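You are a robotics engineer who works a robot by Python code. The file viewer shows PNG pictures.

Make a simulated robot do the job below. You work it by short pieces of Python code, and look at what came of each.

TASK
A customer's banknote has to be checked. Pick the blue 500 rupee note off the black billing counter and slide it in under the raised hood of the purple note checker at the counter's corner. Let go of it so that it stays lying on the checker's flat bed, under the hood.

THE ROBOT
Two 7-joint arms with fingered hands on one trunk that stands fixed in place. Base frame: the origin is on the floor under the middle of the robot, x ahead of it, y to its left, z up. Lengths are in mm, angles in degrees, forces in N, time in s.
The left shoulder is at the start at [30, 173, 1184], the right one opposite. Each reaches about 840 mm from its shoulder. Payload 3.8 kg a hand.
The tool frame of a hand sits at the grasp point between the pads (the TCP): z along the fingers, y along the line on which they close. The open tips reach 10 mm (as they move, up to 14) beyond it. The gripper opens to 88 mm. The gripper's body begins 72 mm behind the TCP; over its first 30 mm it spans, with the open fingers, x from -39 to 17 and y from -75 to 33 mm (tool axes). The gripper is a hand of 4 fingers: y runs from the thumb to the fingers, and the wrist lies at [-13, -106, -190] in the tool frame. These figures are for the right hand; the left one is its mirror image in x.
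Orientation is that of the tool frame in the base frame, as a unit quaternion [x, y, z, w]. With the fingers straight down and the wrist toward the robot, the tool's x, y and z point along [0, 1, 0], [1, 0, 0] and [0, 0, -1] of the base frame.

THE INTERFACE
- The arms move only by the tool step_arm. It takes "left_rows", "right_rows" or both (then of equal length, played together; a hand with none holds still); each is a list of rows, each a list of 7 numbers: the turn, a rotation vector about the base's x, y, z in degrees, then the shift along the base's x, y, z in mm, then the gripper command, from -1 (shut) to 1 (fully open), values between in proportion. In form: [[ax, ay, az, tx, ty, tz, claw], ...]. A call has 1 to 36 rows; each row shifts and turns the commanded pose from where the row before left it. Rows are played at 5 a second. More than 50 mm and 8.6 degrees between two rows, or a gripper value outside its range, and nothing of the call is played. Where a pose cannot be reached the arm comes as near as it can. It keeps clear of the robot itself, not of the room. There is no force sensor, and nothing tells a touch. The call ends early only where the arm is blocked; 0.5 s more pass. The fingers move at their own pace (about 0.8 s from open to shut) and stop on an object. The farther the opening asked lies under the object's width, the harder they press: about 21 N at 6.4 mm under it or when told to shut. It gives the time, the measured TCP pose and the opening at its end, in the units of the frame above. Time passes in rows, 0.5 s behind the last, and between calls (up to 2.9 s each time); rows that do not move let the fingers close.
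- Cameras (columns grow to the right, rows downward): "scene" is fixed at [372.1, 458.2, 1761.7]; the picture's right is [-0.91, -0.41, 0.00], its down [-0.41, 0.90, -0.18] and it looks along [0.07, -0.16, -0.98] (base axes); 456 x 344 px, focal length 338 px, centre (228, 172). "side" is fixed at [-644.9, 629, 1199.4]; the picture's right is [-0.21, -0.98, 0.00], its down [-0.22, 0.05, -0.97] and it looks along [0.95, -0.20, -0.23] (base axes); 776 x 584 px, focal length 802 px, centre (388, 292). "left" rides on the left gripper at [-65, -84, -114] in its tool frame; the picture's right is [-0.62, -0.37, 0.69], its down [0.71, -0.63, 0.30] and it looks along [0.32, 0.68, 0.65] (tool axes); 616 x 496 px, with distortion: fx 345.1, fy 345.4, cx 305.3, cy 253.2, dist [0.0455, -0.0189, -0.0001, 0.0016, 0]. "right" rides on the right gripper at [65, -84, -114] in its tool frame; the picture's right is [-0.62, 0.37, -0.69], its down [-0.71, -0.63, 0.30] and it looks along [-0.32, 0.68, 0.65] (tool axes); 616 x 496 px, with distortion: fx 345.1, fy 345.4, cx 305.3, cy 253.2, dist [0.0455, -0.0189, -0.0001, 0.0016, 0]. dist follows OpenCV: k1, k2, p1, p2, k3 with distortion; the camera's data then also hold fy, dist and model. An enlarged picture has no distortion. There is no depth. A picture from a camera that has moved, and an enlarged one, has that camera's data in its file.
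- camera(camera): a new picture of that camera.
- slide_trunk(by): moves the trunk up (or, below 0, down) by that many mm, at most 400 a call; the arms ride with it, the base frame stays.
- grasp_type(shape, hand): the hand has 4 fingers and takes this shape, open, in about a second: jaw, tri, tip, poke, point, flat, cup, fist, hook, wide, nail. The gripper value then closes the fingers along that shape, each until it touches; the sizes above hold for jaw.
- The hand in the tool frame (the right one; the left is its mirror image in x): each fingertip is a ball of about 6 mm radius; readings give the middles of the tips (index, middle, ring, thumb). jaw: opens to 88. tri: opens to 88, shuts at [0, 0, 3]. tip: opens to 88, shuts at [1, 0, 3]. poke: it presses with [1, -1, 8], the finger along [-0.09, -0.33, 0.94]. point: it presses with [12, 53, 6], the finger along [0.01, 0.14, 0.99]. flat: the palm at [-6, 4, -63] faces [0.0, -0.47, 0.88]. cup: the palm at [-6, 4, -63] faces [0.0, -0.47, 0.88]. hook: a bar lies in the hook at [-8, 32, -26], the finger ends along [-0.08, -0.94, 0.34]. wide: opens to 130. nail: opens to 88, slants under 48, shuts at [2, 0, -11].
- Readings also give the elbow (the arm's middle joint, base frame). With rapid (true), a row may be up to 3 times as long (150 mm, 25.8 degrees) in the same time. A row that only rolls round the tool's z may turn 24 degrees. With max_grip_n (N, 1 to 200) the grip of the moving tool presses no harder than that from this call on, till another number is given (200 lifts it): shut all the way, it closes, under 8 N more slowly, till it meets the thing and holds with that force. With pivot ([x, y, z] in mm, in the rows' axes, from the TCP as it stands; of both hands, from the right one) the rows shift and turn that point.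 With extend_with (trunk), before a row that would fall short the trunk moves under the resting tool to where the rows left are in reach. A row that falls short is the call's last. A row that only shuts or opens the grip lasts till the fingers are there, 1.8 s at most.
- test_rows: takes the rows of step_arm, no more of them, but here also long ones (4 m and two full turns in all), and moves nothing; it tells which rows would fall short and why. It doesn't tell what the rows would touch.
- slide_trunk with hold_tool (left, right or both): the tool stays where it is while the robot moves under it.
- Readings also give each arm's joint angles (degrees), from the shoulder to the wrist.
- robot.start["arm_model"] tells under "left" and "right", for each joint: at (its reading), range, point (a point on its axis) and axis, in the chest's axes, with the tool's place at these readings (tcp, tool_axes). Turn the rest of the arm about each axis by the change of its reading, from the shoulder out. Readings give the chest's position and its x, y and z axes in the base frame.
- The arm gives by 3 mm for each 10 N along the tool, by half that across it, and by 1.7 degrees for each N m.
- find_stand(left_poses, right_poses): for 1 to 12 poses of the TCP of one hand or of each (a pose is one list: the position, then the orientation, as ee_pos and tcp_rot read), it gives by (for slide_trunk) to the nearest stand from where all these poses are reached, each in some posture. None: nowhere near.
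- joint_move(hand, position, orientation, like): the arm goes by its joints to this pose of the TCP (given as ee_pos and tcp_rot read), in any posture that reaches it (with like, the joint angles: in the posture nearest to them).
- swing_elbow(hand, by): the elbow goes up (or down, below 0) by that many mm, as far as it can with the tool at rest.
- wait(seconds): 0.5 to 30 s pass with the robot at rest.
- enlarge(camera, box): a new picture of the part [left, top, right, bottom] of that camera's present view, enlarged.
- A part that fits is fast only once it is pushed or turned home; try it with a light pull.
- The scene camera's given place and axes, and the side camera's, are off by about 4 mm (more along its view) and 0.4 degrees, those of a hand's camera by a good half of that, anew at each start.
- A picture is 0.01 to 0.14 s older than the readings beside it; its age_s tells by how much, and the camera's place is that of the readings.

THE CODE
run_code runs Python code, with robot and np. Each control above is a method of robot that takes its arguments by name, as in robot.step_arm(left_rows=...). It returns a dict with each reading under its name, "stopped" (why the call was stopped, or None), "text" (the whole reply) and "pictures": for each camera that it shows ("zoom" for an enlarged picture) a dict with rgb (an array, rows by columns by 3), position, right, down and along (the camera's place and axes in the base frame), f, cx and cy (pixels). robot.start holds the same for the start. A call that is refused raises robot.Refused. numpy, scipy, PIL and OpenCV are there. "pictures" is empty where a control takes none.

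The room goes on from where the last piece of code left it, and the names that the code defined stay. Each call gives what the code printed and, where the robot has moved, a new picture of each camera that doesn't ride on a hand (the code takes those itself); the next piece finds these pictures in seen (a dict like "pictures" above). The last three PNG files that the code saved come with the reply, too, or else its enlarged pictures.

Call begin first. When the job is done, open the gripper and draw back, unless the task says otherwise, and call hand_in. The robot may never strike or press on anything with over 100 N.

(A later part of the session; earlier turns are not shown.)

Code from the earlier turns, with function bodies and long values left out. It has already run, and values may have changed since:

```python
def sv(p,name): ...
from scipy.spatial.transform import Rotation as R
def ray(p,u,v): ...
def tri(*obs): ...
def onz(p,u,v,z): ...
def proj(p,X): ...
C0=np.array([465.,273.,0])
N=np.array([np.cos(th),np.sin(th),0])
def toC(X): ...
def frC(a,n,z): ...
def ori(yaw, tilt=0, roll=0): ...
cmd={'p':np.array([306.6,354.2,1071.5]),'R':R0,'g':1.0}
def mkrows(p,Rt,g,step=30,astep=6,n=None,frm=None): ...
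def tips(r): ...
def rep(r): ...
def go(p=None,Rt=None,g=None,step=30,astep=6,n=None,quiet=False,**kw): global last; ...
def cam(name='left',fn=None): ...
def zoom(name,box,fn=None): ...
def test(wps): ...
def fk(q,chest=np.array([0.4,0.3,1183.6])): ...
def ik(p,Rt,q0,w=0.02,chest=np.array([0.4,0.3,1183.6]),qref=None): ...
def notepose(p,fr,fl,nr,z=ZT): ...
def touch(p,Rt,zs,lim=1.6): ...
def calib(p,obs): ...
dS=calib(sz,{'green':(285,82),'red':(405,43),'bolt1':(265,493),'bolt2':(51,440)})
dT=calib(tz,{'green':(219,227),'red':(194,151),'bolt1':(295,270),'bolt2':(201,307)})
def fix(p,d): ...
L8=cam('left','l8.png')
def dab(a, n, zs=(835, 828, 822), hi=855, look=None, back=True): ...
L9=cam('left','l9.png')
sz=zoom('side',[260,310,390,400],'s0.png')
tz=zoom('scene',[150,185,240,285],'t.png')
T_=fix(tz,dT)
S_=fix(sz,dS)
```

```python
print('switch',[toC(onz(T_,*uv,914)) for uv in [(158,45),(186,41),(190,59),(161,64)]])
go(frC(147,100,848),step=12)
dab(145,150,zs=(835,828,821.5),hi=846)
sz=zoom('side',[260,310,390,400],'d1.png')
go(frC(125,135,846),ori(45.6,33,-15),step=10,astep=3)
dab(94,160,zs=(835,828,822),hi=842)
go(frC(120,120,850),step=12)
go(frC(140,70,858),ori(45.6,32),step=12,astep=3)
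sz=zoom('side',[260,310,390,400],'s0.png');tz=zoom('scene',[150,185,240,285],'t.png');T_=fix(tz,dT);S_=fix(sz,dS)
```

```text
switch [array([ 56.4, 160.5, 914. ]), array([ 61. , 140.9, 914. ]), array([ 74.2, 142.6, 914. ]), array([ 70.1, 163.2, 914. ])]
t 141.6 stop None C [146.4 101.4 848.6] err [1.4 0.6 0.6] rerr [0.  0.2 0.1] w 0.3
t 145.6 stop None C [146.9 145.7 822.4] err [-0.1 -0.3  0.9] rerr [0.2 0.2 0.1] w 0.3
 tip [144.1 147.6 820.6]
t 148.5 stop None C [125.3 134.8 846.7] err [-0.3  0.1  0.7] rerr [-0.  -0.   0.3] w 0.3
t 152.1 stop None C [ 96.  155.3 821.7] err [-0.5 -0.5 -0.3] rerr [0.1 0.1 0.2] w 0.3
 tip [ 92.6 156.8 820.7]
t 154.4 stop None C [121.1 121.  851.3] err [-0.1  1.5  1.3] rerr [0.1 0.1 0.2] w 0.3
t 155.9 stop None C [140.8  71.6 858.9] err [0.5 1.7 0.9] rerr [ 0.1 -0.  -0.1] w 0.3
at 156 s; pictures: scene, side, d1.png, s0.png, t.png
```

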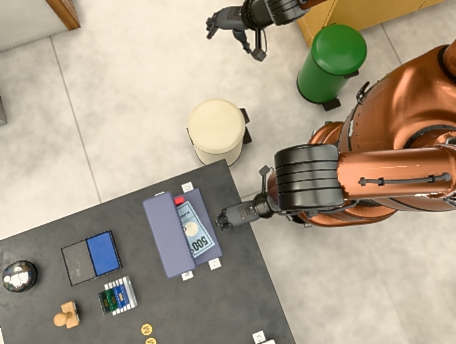

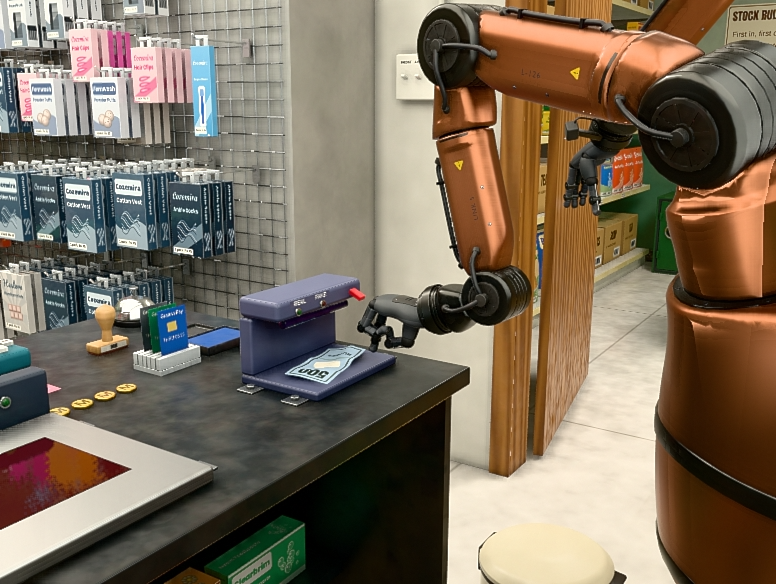

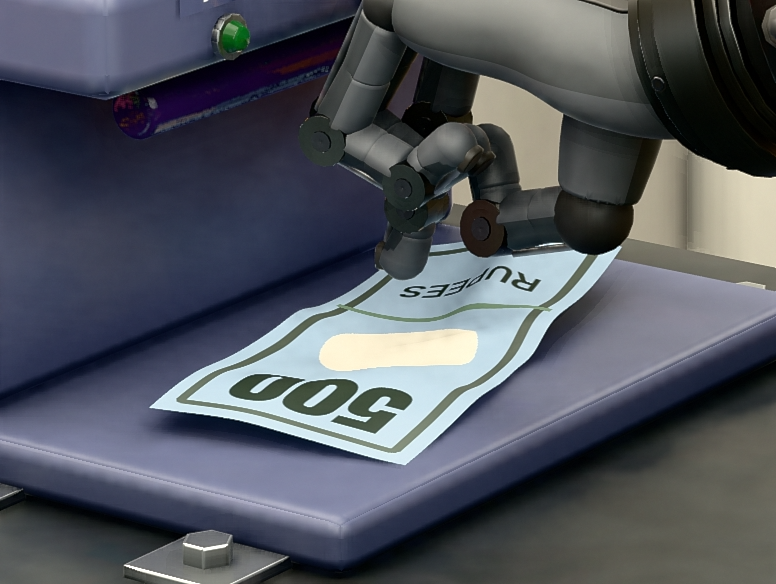

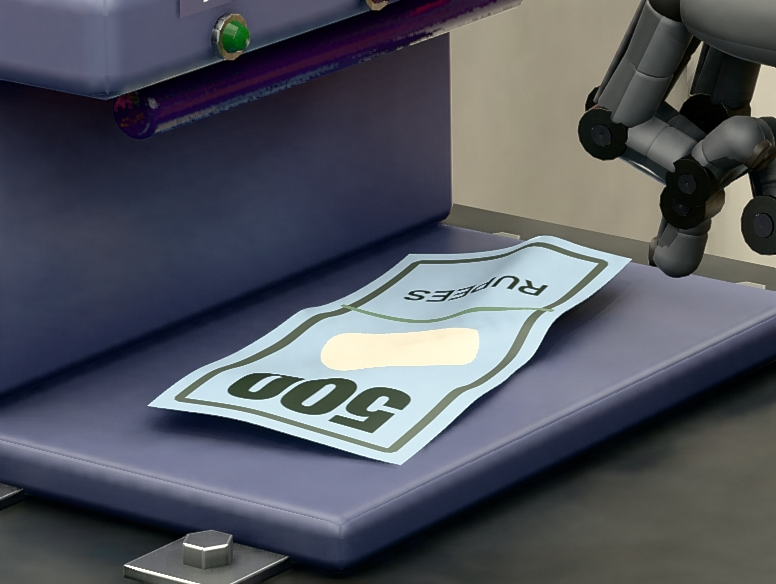

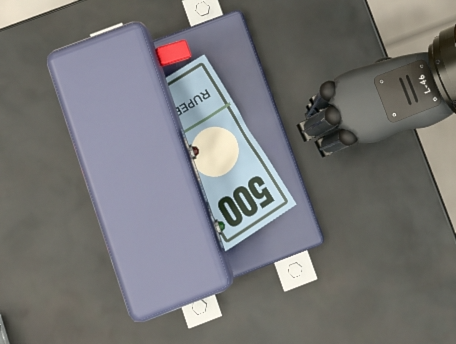

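```python
for n,o in [('near front',[(S_,399,464),(T_,296,205)]),('near back',[(S_,148,405),(T_,226,251)]),('far front',[(S_,632,259),(T_,205,54)]),('green front',[(S_,553,310),(T_,231,103)])]:
    X,e=tri(*o);print(n,toC(X),e)
print('far back',toC(onz(S_,409,254,818)))
go(frC(138,100,846),ori(51,33),step=12,astep=3)
go(frC(138,132,842),step=10)
for z in (830,824,822): r=go(frC(138,132,z),step=4)
sz=zoom('side',[260,310,390,400],'d1.png')
r=go(frC(138,146,822),ori(42,33),n=8);print(toC(tips(r)[0]))
sz=zoom('side',[260,310,390,400],'s0.png');L9=cam('left','l9.png')
```

```text
near front [198.6 112.3 816.2] [0.5, 0.5]
near back [211.8 175.3 822.8] [0.1, 0.1]
far front [ 63.3 138.1 826. ] [0.0, 0.0]
green front [106.8 132.2 825.1] [0.0, 0.0]
far back [ 70.1 204.4 818. ]
t 157.0 stop None C [140.6 101.9 847. ] err [-0.6  3.2  1. ] rerr [-0.4  0.1  0. ] w 0.3
t 158.2 stop None C [138.5 134.9 844.9] err [1.6 2.4 2.9] rerr [ 0.3  0.3 -0. ] w 0.3
t 159.2 stop None C [139.  133.6 829.8] err [ 0.4  1.8 -0.2] rerr [ 0.2  0.2 -0.1] w 0.3
t 159.9 stop None C [138.8 133.3 825.6] err [0.3 1.4 1.6] rerr [ 0.2  0.2 -0.1] w 0.3
t 160.4 stop None C [137.9 134.  822.3] err [1.4 1.3 0.3] rerr [ 0.1  0.2 -0.2] w 0.3
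t 162.7 stop None C [140.7 148.4 823.1] err [-0.3  3.6  1.1] rerr [ 0.1 -0.2  0.1] w 0.3
[137.8 150.2 821.4]
at 163 s; pictures: scene, side, d1.png, s0.png, l9.png
```

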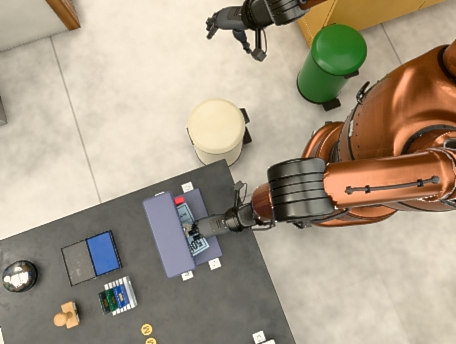

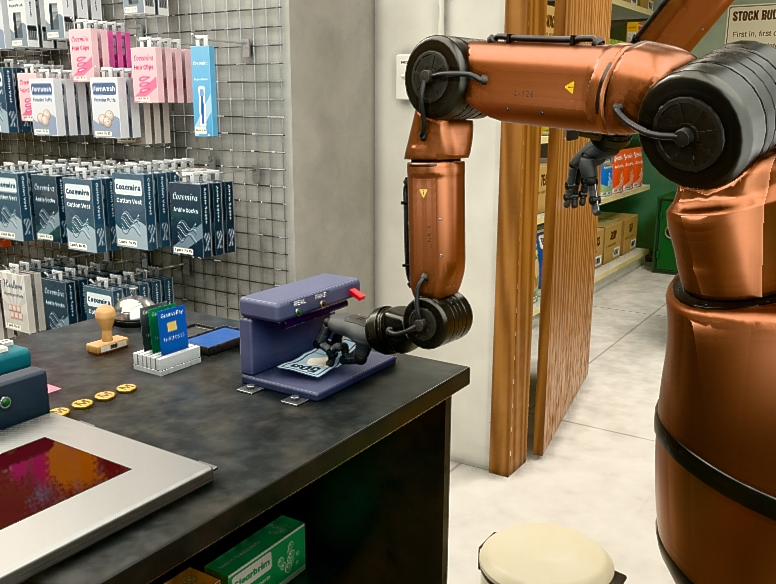

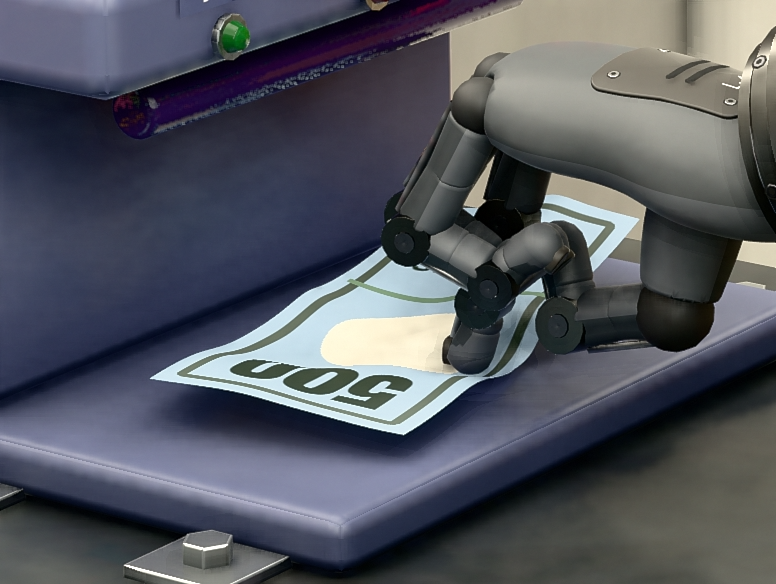

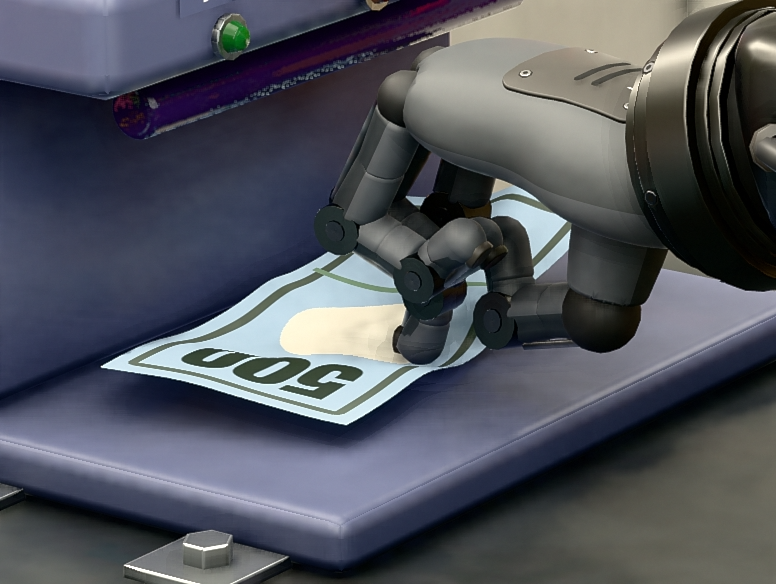

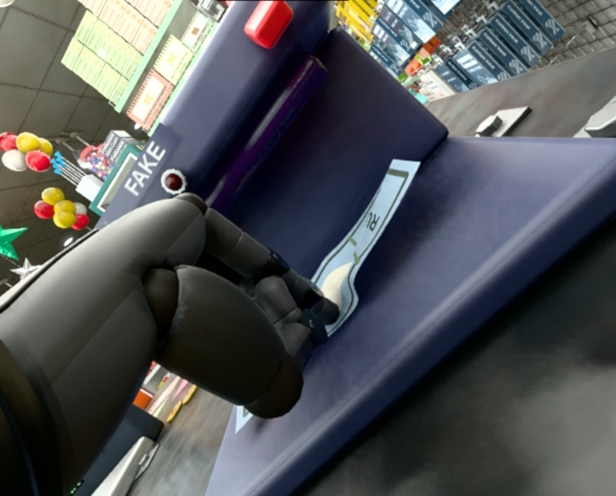

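```python
go(frC(138,145,838),step=4)
go(frC(140,70,865),ori(45.6,25),step=12,astep=3)
sz=zoom('side',[250,310,380,400],'s0.png');tz=zoom('scene',[150,185,240,285],'t.png');T_=fix(tz,dT);S_=fix(sz,dS);L9=cam('left','l9.png')
```

```text
t 164.7 stop None C [139.4 146.5 838.3] err [0.  2.  0.3] rerr [-0.  -0.3 -0.1] w 0.3
t 166.4 stop None C [141.3  74.1 866.3] err [1.9 3.8 1.3] rerr [ 0.1 -0.2  0.1] w 0.3
at 166 s; pictures: scene, side, s0.png, t.png, l9.png
```

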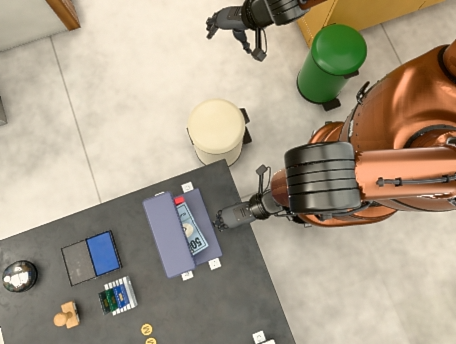

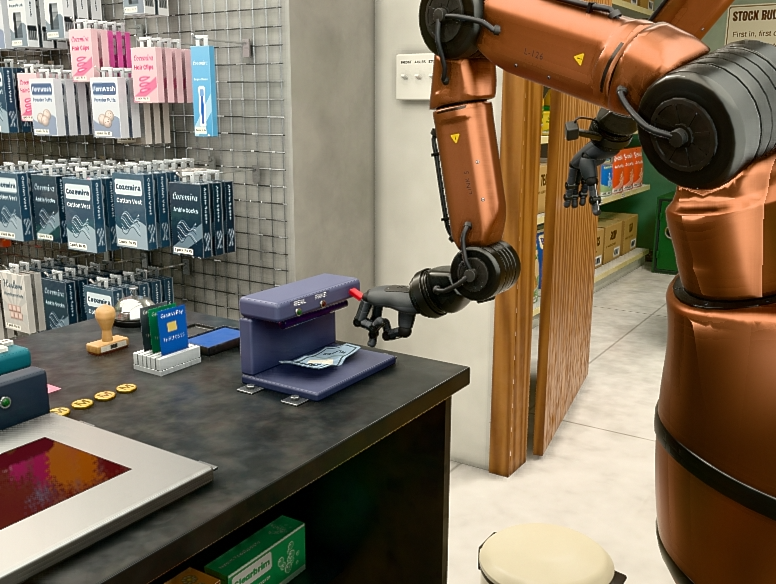

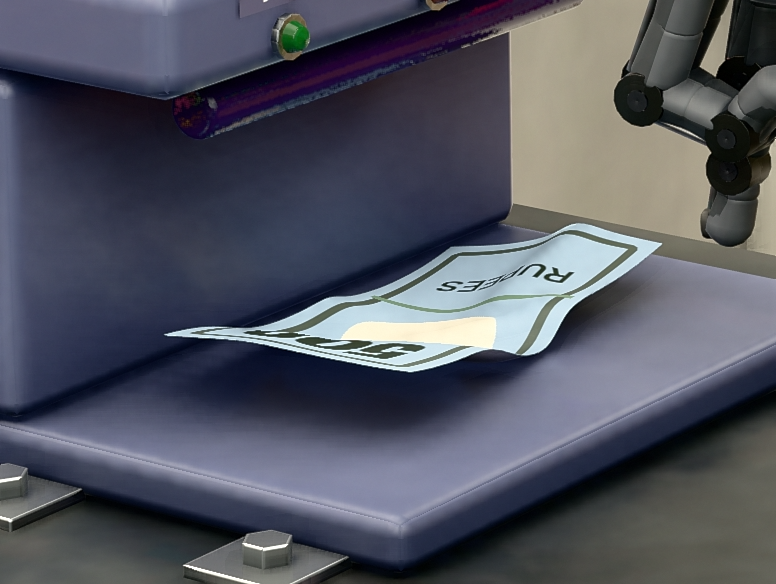

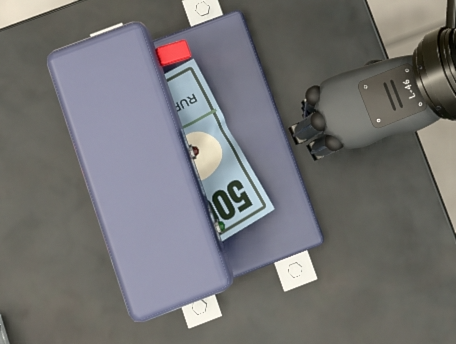

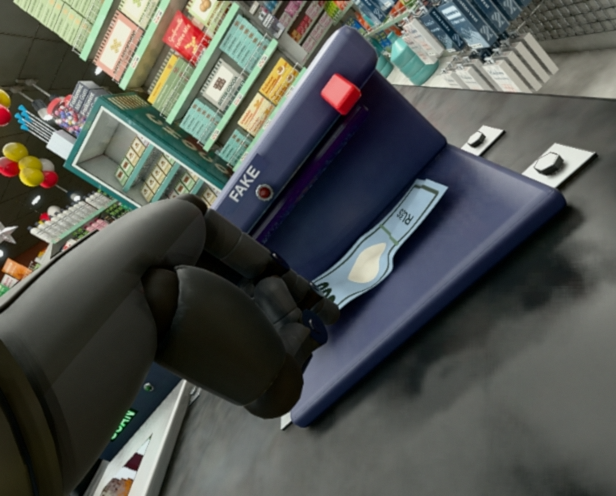

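```python
for n,o in [('near front',[(S_,413,372),(T_,275,210)]),('far front',[(S_,662,243),(T_,192,58),(L9,448,187)]),('green front',[(S_,573,296),(T_,218,110)]),('low front',[(S_,535,354),(T_,232,135),(L9,392,270)]),('far back',[(S_,452,247),(L9,417,179)])]:
    X,e=tri(*o);print(n,toC(X),e)
Rs=ori(-44.4,0,40);print([toC(C0+Rs.apply(v)*100) for v in np.eye(3)])
test([(frC(150,30,930),ori(45.6,20)),(frC(150,30,930),ori(0,5,15)),(frC(135,60,900),Rs),(frC(135,165,850),Rs),(frC(135,165,822),Rs),(frC(135,175,822),ori(-52,0,42))])
```

```text
near front [195.7 127.6 835.1] [0.8, 0.8]
far front [ 62.4 148.2 828. ] [0.4, 0.5, 0.4]
green front [108.4 143.4 827.3] [0.1, 0.1]
low front [125.7 142.2 816.9] [0.4, 4.6, 4.7]
far back [ 68.4 211.  818. ] [0.4, 0.4]
[array([ 0. , 76.6, 64.3]), array([-100.,   -0.,    0.]), array([  0. ,  64.3, -76.6])]
16 every row is in reach
left fingertips at the last pose, as now bent (base frame): [[493.0, 494.0, 820.0], [473.0, 484.0, 857.0], [475.0, 489.0, 872.0], [469.0, 480.0, 845.0]]
at 166 s; pictures: scene, side
```

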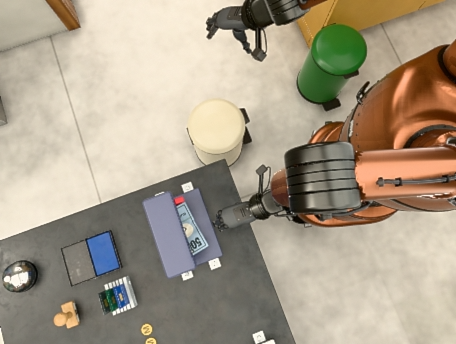

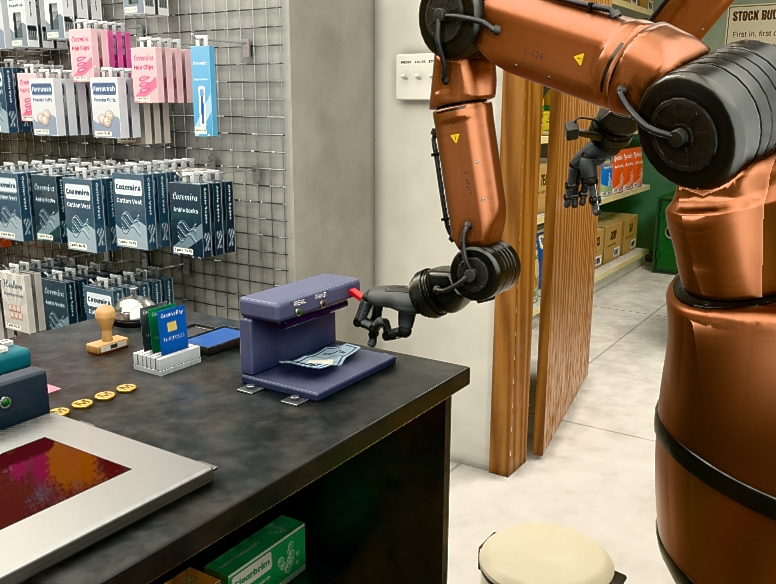

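```python
go(frC(150,20,920),ori(45.6,20),step=20,astep=5)
r=robot.grasp_type(shape='tip',hand='left');cmd['g']=1.0
go(frC(150,20,930),ori(0,5,15),g=0.8,step=20,astep=6)
r=go(frC(136,60,890),ori(-36,0,40),step=20,astep=6);print(r['left_joint angles'],r['left_fingertips'],[toC(t) for t in tips(r)])
r=go(frC(135,120,856),step=12);print([toC(t) for t in tips(r)])
sz=zoom('side',[230,250,450,415],'s0.png');tz=zoom('scene',[140,170,280,290],'t.png');L9=cam('left','l9.png')
```

```text
t 167.7 stop None C [151.3  21.  922.4] err [-0.2  1.6  2.4] rerr [0.1 0.  0. ] w 0.3
t 170.7 stop None C [151.   20.6 929.6] err [-0.3  1.2 -0.4] rerr [-0.1  0.2 -0.1] w 78.5
t 172.6 stop None C [137.3  61.4 891.4] err [0.1 1.9 1.4] rerr [ 0.2  0.2 -0.1] w 78.4
[18.2, 46.4, -33.4, 127.0, -38.4, -58.5, -47.8] [[-0.6, 43.6, 4.5], [7.3, -1.9, -38.8], [20.4, -6.3, -47.6], [0.2, -46.9, 1.8]] [array([ 94.5,  70.1, 887.4]), array([136.2,  42. , 925.8]), array([141.1,  45.7, 941. ]), array([183.9,  55.9, 890.4])]
t 174.2 stop None C [135.2 119.9 856.3] err [-0.2  0.1  0.3] rerr [-0.   0.2  0.1] w 78.4
[array([ 92.5, 128.7, 852.3]), array([134.2, 100.6, 890.8]), array([139.1, 104.4, 905.9]), array([181.8, 114.3, 855.2])]
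at 174 s; pictures: scene, side, s0.png, t.png, l9.png
```

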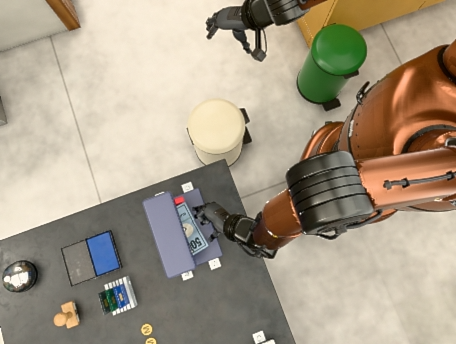

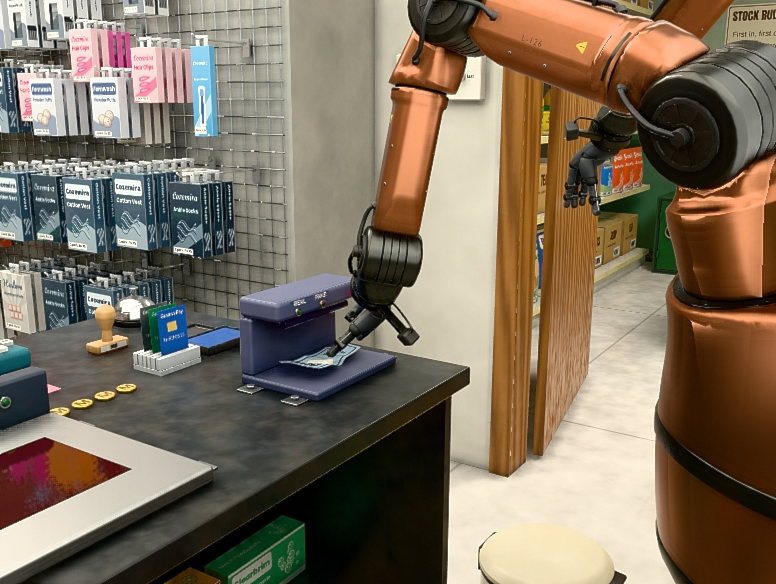

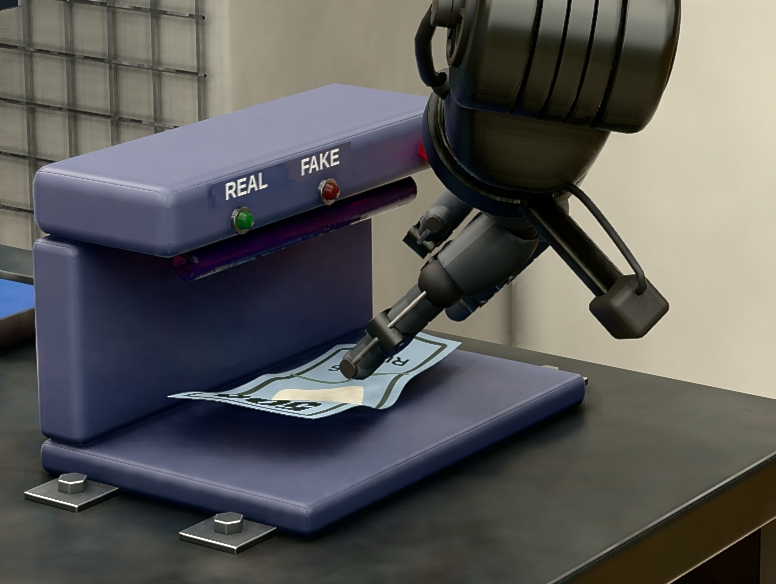

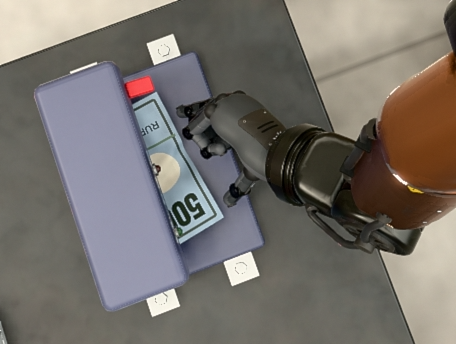

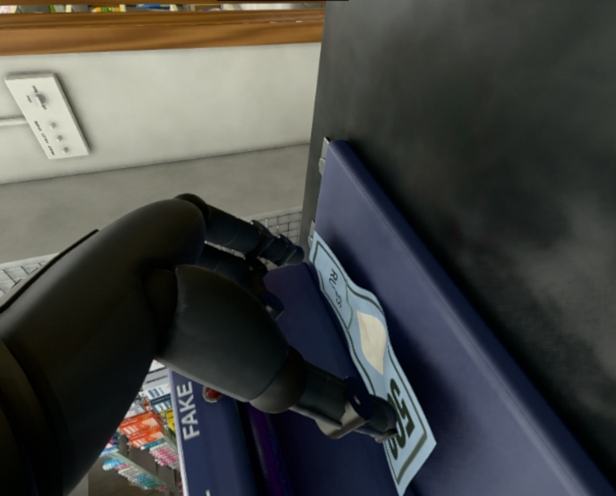

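```python
def ori2(yaw,lev=0.8,roll=41): return R.from_rotvec(-N*np.radians(lev))*ori(yaw,0,roll)
go(frC(135,143,846),ori2(-36),step=8)
go(frC(135,156,839),step=5)
for z in (831,826,824):
    r=go(frC(135,157,z),step=3);print([toC(t) for t in tips(r)[[0,3]]])
sz=zoom('side',[250,290,400,400],'s0.png');L9=cam('left','l9.png');zoom('left',[260,190,480,496],'l9z.png')
```

```text
t 175.2 stop None C [134.8 145.1 846.2] err [1.6 1.4 0.2] rerr [-0.2 -0.1 -0.1] w 78.4
t 176.3 stop None C [135.1 156.  840.4] err [-0.1  0.1  1.4] rerr [-0.1  0.1 -0.1] w 78.4
t 177.4 stop None C [137.2 157.6 833.3] err [-1.2  2.   2.3] rerr [-0.1  0.1 -0.1] w 78.4
[array([ 94.4, 166.3, 830.1]), array([183.8, 152.1, 831.4])]
t 178.2 stop None C [135.7 159.2 826.1] err [1.  2.1 0.1] rerr [-0.3 -0.1 -0.1] w 78.4
[array([ 92.9, 168. , 823.1]), array([182.3, 153.7, 824. ])]
t 178.8 stop None C [135.  159.  825.8] err [1.4 1.4 1.8] rerr [-0.1  0.  -0.1] w 78.4
[array([ 92.1, 167.7, 822.6]), array([181.5, 153.5, 823.9])]
at 179 s; pictures: scene, side, s0.png, l9.png, l9z.png
```

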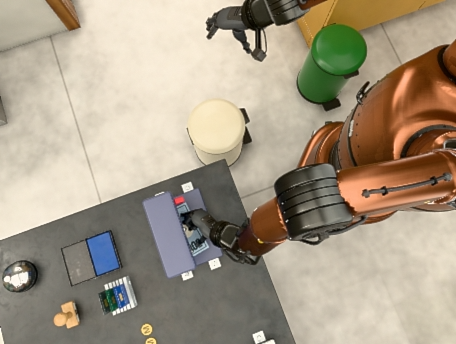

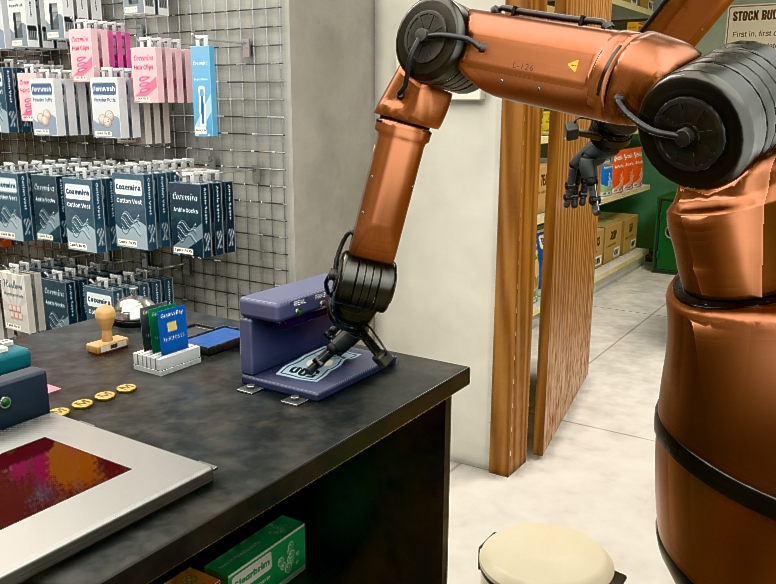

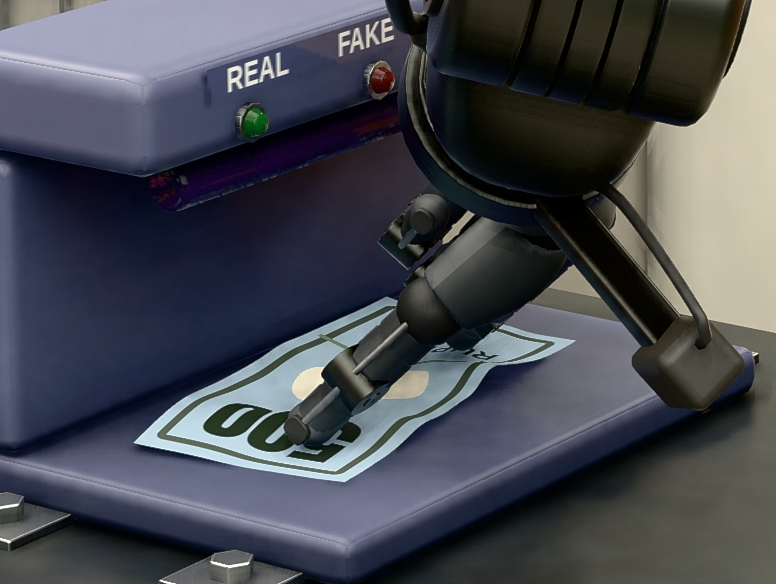

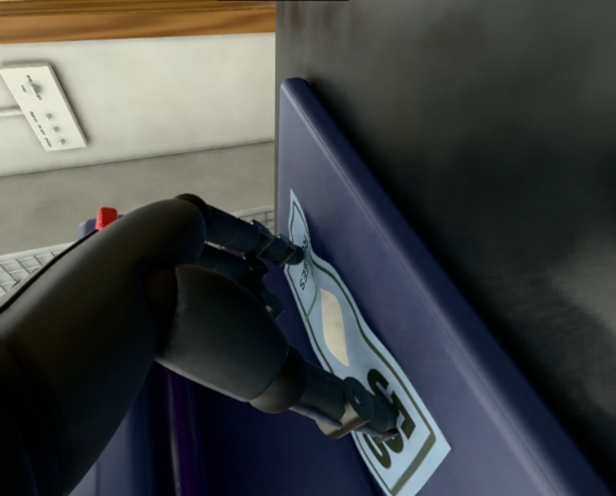

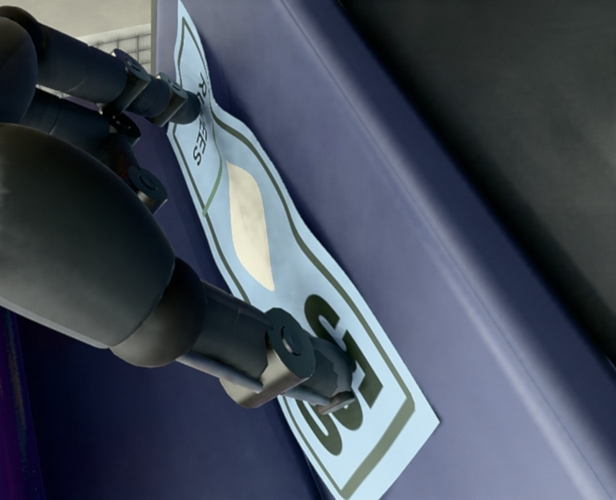

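```python
r=go(frC(135,157,822.5),step=3);print([toC(t) for t in tips(r)[[0,3]]])
r=go(frC(134.5,166,822.8),ori2(-44.4,roll=41),n=8);print([toC(t) for t in tips(r)[[0,3]]])
sz=zoom('side',[240,290,390,400],'s0.png');S_=fix(sz,dS);tz=zoom('scene',[150,185,240,285],'t.png');T_=fix(tz,dT);L9=cam('left','l9.png')
```

```text
t 179.3 stop None C [136.4 157.6 823. ] err [-0.6  1.4  0.5] rerr [-0.1  0.  -0.1] w 78.4
[array([ 93.5, 166.3, 819.8]), array([183. , 152.1, 821.1])]
t 181.6 stop None C [135.1 166.3 823.6] err [-0.2  0.6  0.8] rerr [ 0.1  0.3 -0.2] w 78.3
[array([ 91.5, 168.6, 820.2]), array([180.9, 167.5, 822.1])]
at 182 s; pictures: scene, side, s0.png, t.png, l9.png
```

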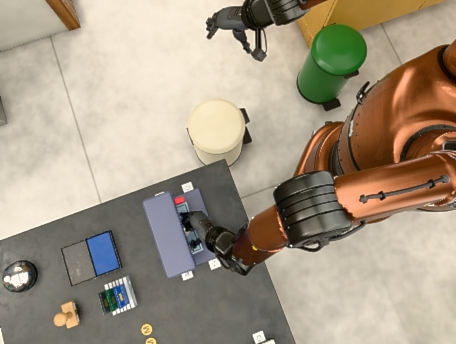

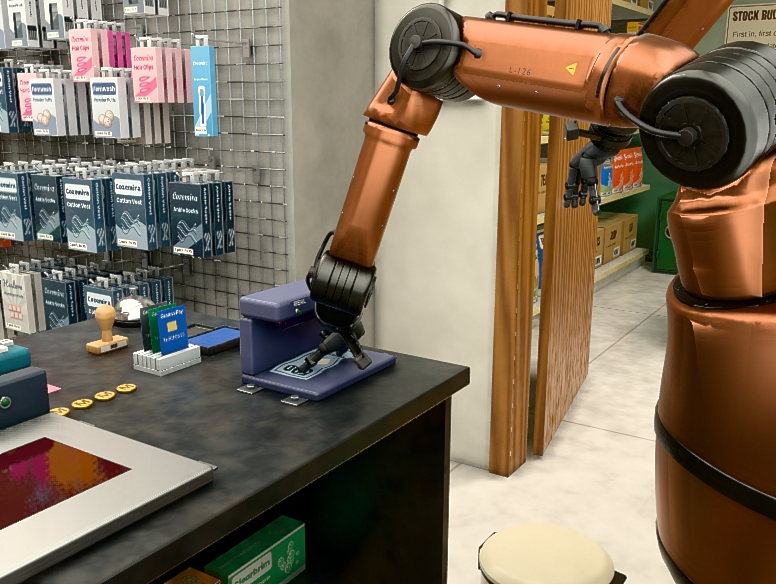

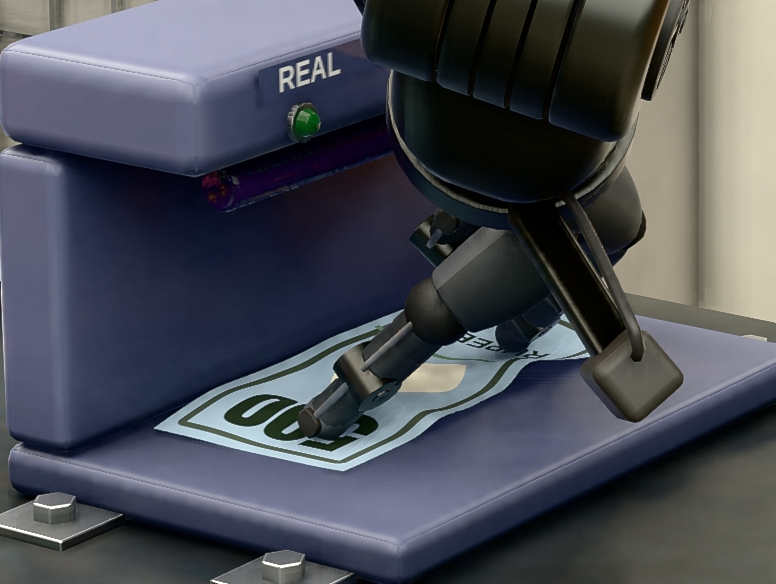

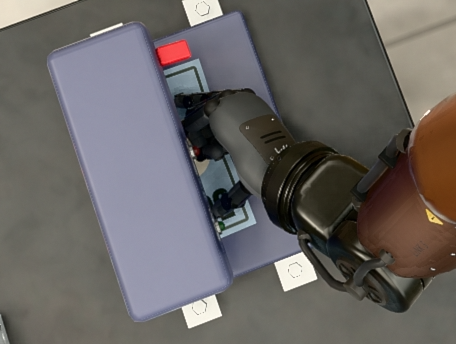

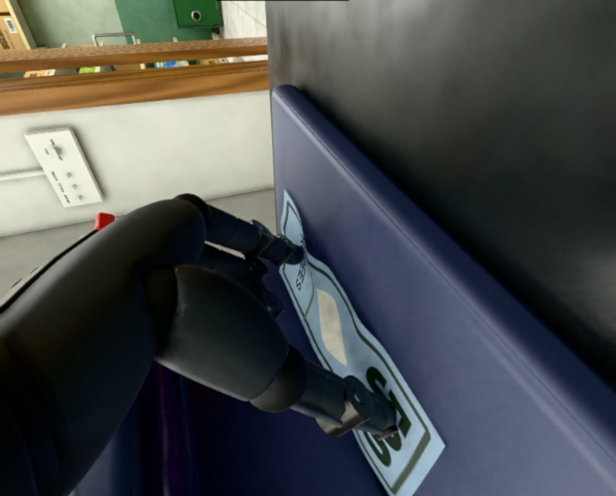

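```python
X1,e=tri((S_,344,471),(T_,256,224),(L9,446,446));print('near front',toC(X1),e)
X2,e=tri((T_,199,58),(L9,285,190));print('far front',toC(X2),e)
print('near back',toC(onz(S_,154,427,817)),'wall foot',toC(onz(S_,72,447,816)),toC(onz(S_,200,390,816)))
```

```text
near front [199.6 146.6 816.9] [0.7, 1.6, 1.8]
far front [ 63.4 143.8 818.7] [0.4, 0.4]
near back [200.9 212.5 817. ] wall foot [223.9 222.3 816. ] [166.5 224.9 816. ]
at 182 s; pictures: none, as the robot has not moved
```

```python
r=go(frC(135,171,822.8),n=4);print([toC(t) for t in tips(r)[[0,3]]])
r=go(frC(135,169,832),n=4)
r=go(frC(135,152,843),n=4)
r=go(frC(135,90,865),step=12)
r=go(frC(140,30,890),step=15)
sz=zoom('side',[240,300,390,410],'s0.png');S_=fix(sz,dS);tz=zoom('scene',[150,185,240,285],'t.png');T_=fix(tz,dT);L9=cam('left','l9.png')
```

```text
t 182.6 stop None C [135.8 172.1 824.3] err [0.2 1.4 1.5] rerr [ 0.1  0.3 -0.2] w 77.0
[array([ 92.2, 174.5, 820.9]), array([179. , 174.1, 821.2])]
t 183.8 stop None C [133.2 170.9 832.7] err [2.6 0.1 0.7] rerr [ 0.1  0.3 -0.2] w 78.8
t 185.0 stop None C [134.2 152.3 844.1] err [ 0.8 -0.4  1.1] rerr [ 0.1  0.3 -0.2] w 78.8
t 186.7 stop None C [137.2  93.2 866.5] err [0.7 3.8 1.5] rerr [ 0.1  0.3 -0.2] w 78.8
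t 188.0 stop None C [142.8  31.2 890.9] err [-1.2  2.8  0.9] rerr [ 0.3  0.1 -0.2] w 78.8
at 188 s; pictures: scene, side, s0.png, t.png, l9.png
```

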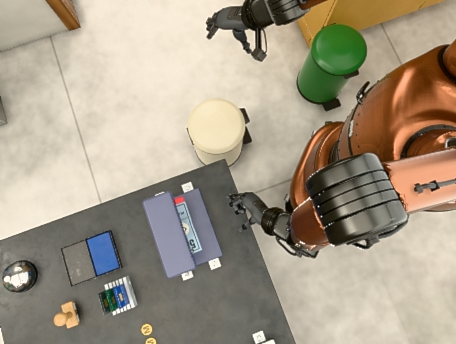

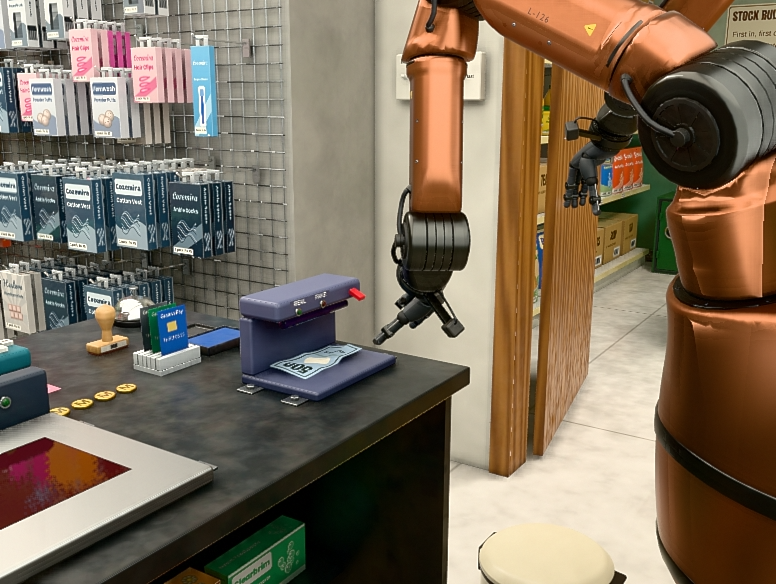

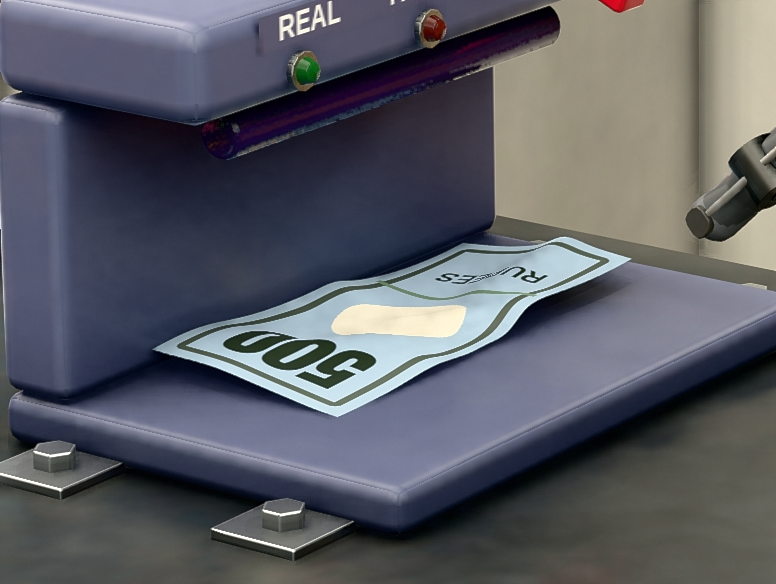

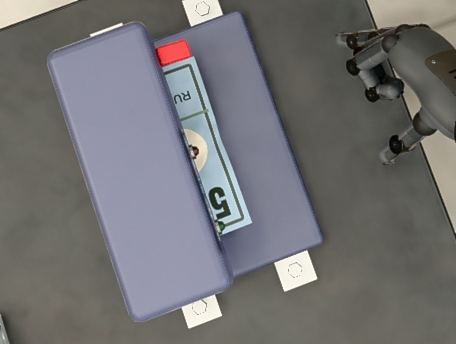

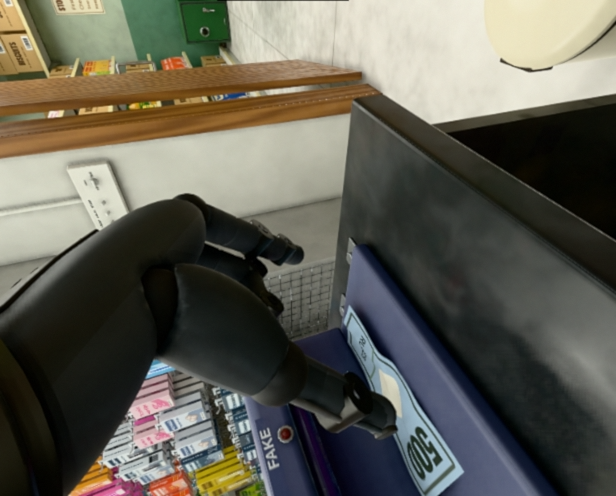

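```python
X1,e=tri((S_,337,417),(T_,252,222),(L9,464,472));print('near front',toC(X1),e)
X2,e=tri((S_,631,259),(T_,194,56),(L9,350,306));print('far front',toC(X2),e)
go(frC(170,-10,960),ori(-20,0,20),g=1,step=20,astep=5)
go(frC(260,40,980),ori(45.6,15),step=20,astep=6)
robot.wait(seconds=3)
LA=cam('left','la.png');zoom('left',[380,40,616,280],'laz.png')
sz=zoom('side',[225,260,415,415],'s0.png');S_=fix(sz,dS)
```

```text
near front [198.2 149.7 816.3] [0.5, 0.5, 0.8]
far front [ 61.3 146.6 825.4] [0.1, 0.4, 0.5]
t 189.9 stop None C [169.3  -9.5 960.8] err [ 0.9 -0.1  0.8] rerr [-0.2  0.4 -0.1] w 86.1
t 192.8 stop None C [261.5  39.9 980.1] err [-1.1  1.   0.1] rerr [-0.1  0.1 -0. ] w 86.1
at 196 s; pictures: scene, side, la.png, laz.png, s0.png
```

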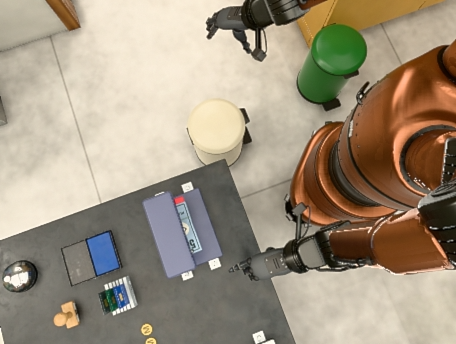

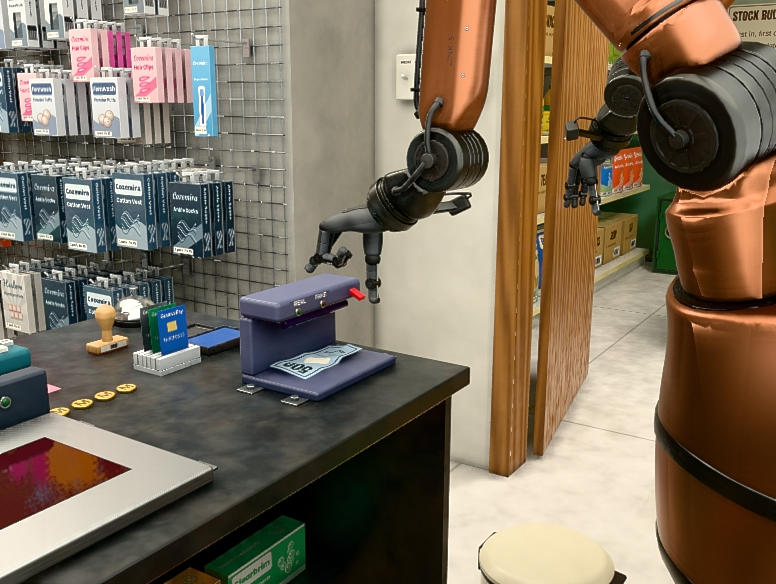

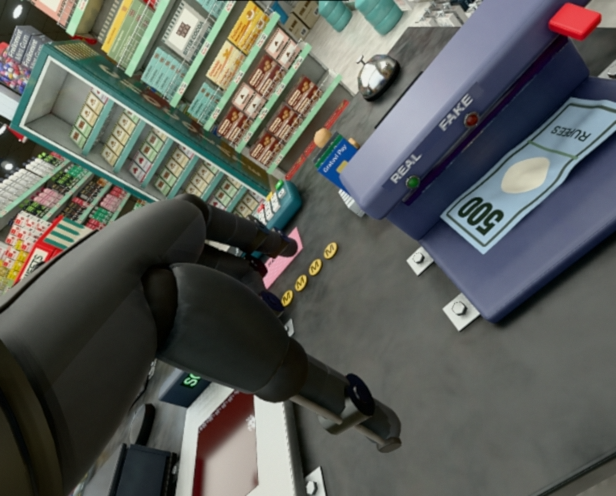

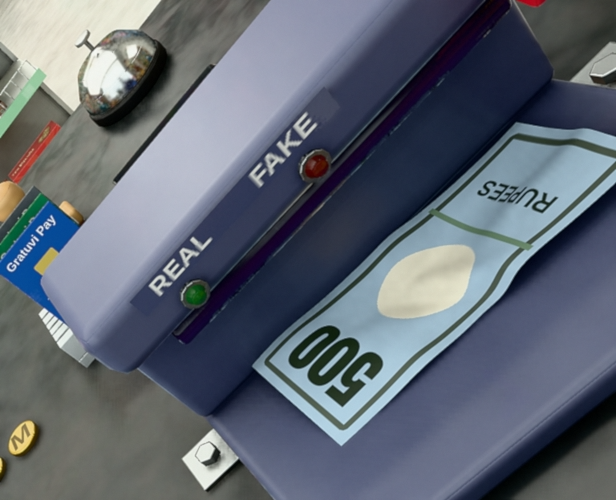

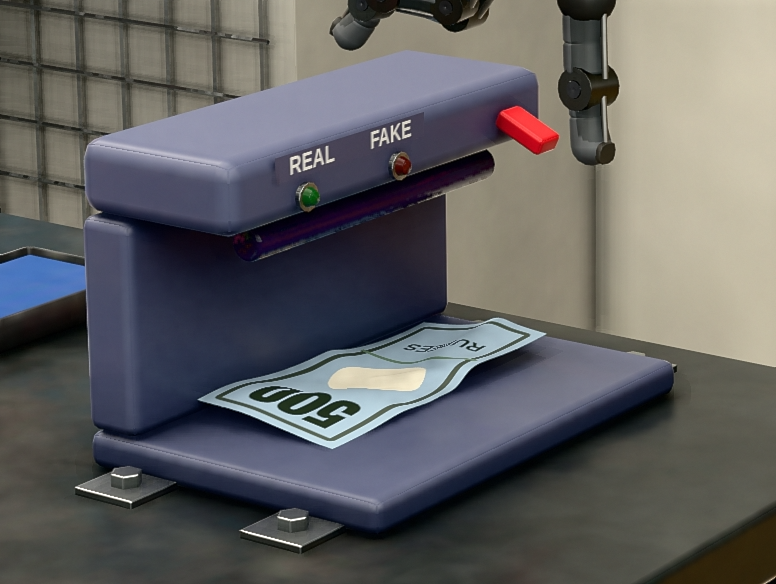

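```python
r=go(frC(240,-40,1070),ori(35,5),step=25)
sz=zoom('side',[0,250,480,500],'s0.png')
```

```text
t 196.8 stop None C [ 250.     6.8 1020.4] err [ 25.6  40.5 -49.6] rerr [ 3.7 -4.2  6. ] w 86.1
at 197 s; pictures: scene, side, s0.png
```

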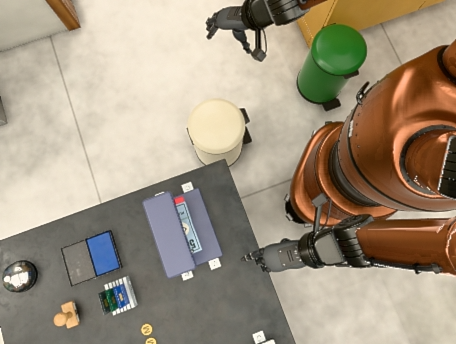

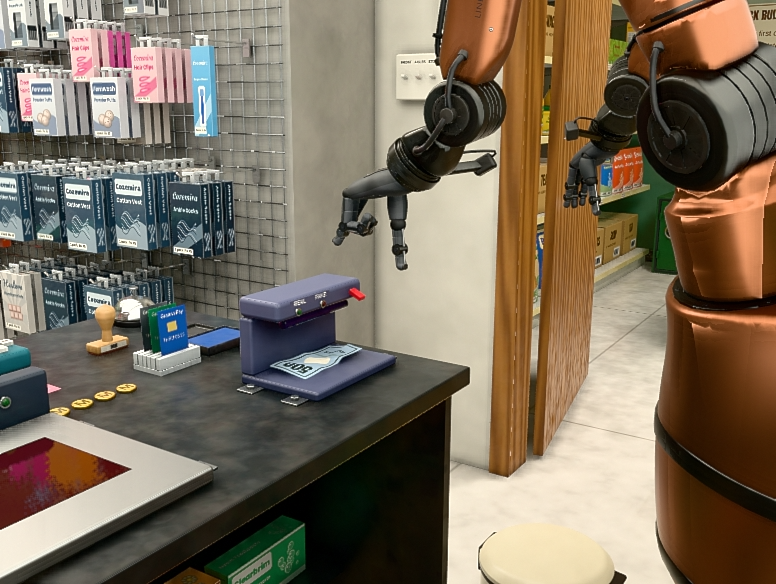

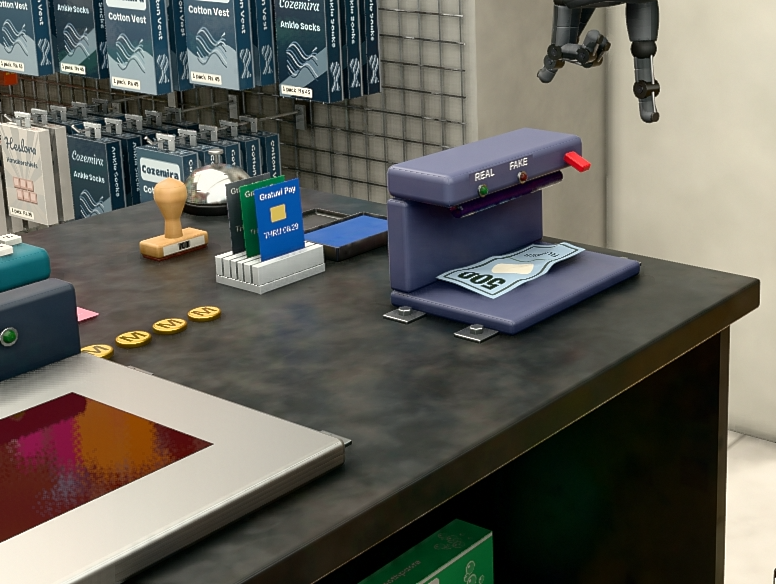

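```python
print(r['text'])
```

```text
time_s: 196.8
left_ee_pos: [291.1, 452.8, 1020.4]
left_tcp_rot: [0.413, 0.906, 0.085, 0.036]
left_width: 86.1
left_shape: tip
left_fingertips: [[-1.2, 49.3, 1.6], [7.3, -1.9, -38.8], [20.4, -6.3, -47.6], [-0.1, -49.9, 0.9]]
left_joint angles: [15.8, 6.7, -36.8, 146.7, -5.2, -34.4, -10.0]
left_elbow: [88.9, 317.0, 1469.8]
left hand out of reach, approached as far as the arm can: row 3 (row 3: joint 4 at its end (1 is at the shoulder); short by 20.0 mm and 2.0 degrees)
right_ee_pos: [560.8, 49.2, 1030.1]
right_tcp_rot: [0.708, 0.707, 0.0, 0.0]
right_width: 87.7
right_shape: jaw
right_fingertips: [[5.0, 49.7, 2.2], [-8.8, 49.7, 3.5], [-23.0, 50.1, -0.2], [-0.4, -49.4, 1.6]]
right_joint angles: [-48.1, 54.7, -31.8, 94.0, -36.7, 14.9, 61.1]
right_elbow: [232.0, -43.2, 1401.4]
left joints allow a turn about the tool's z of: [330.0, 0.0]
trunk travel left (down, up): [-191.0, 399.0]
chest position: [0.9, 0.3, 1183.9]
chest axes: [[1.0, 0.0, -0.0004], [0.0, 1.0, -0.0002], [0.0004, 0.0002, 1.0]]
at 197 s; pictures: none, as the robot has not moved
```

Request:
hand_in()

```text
Handed in.
```

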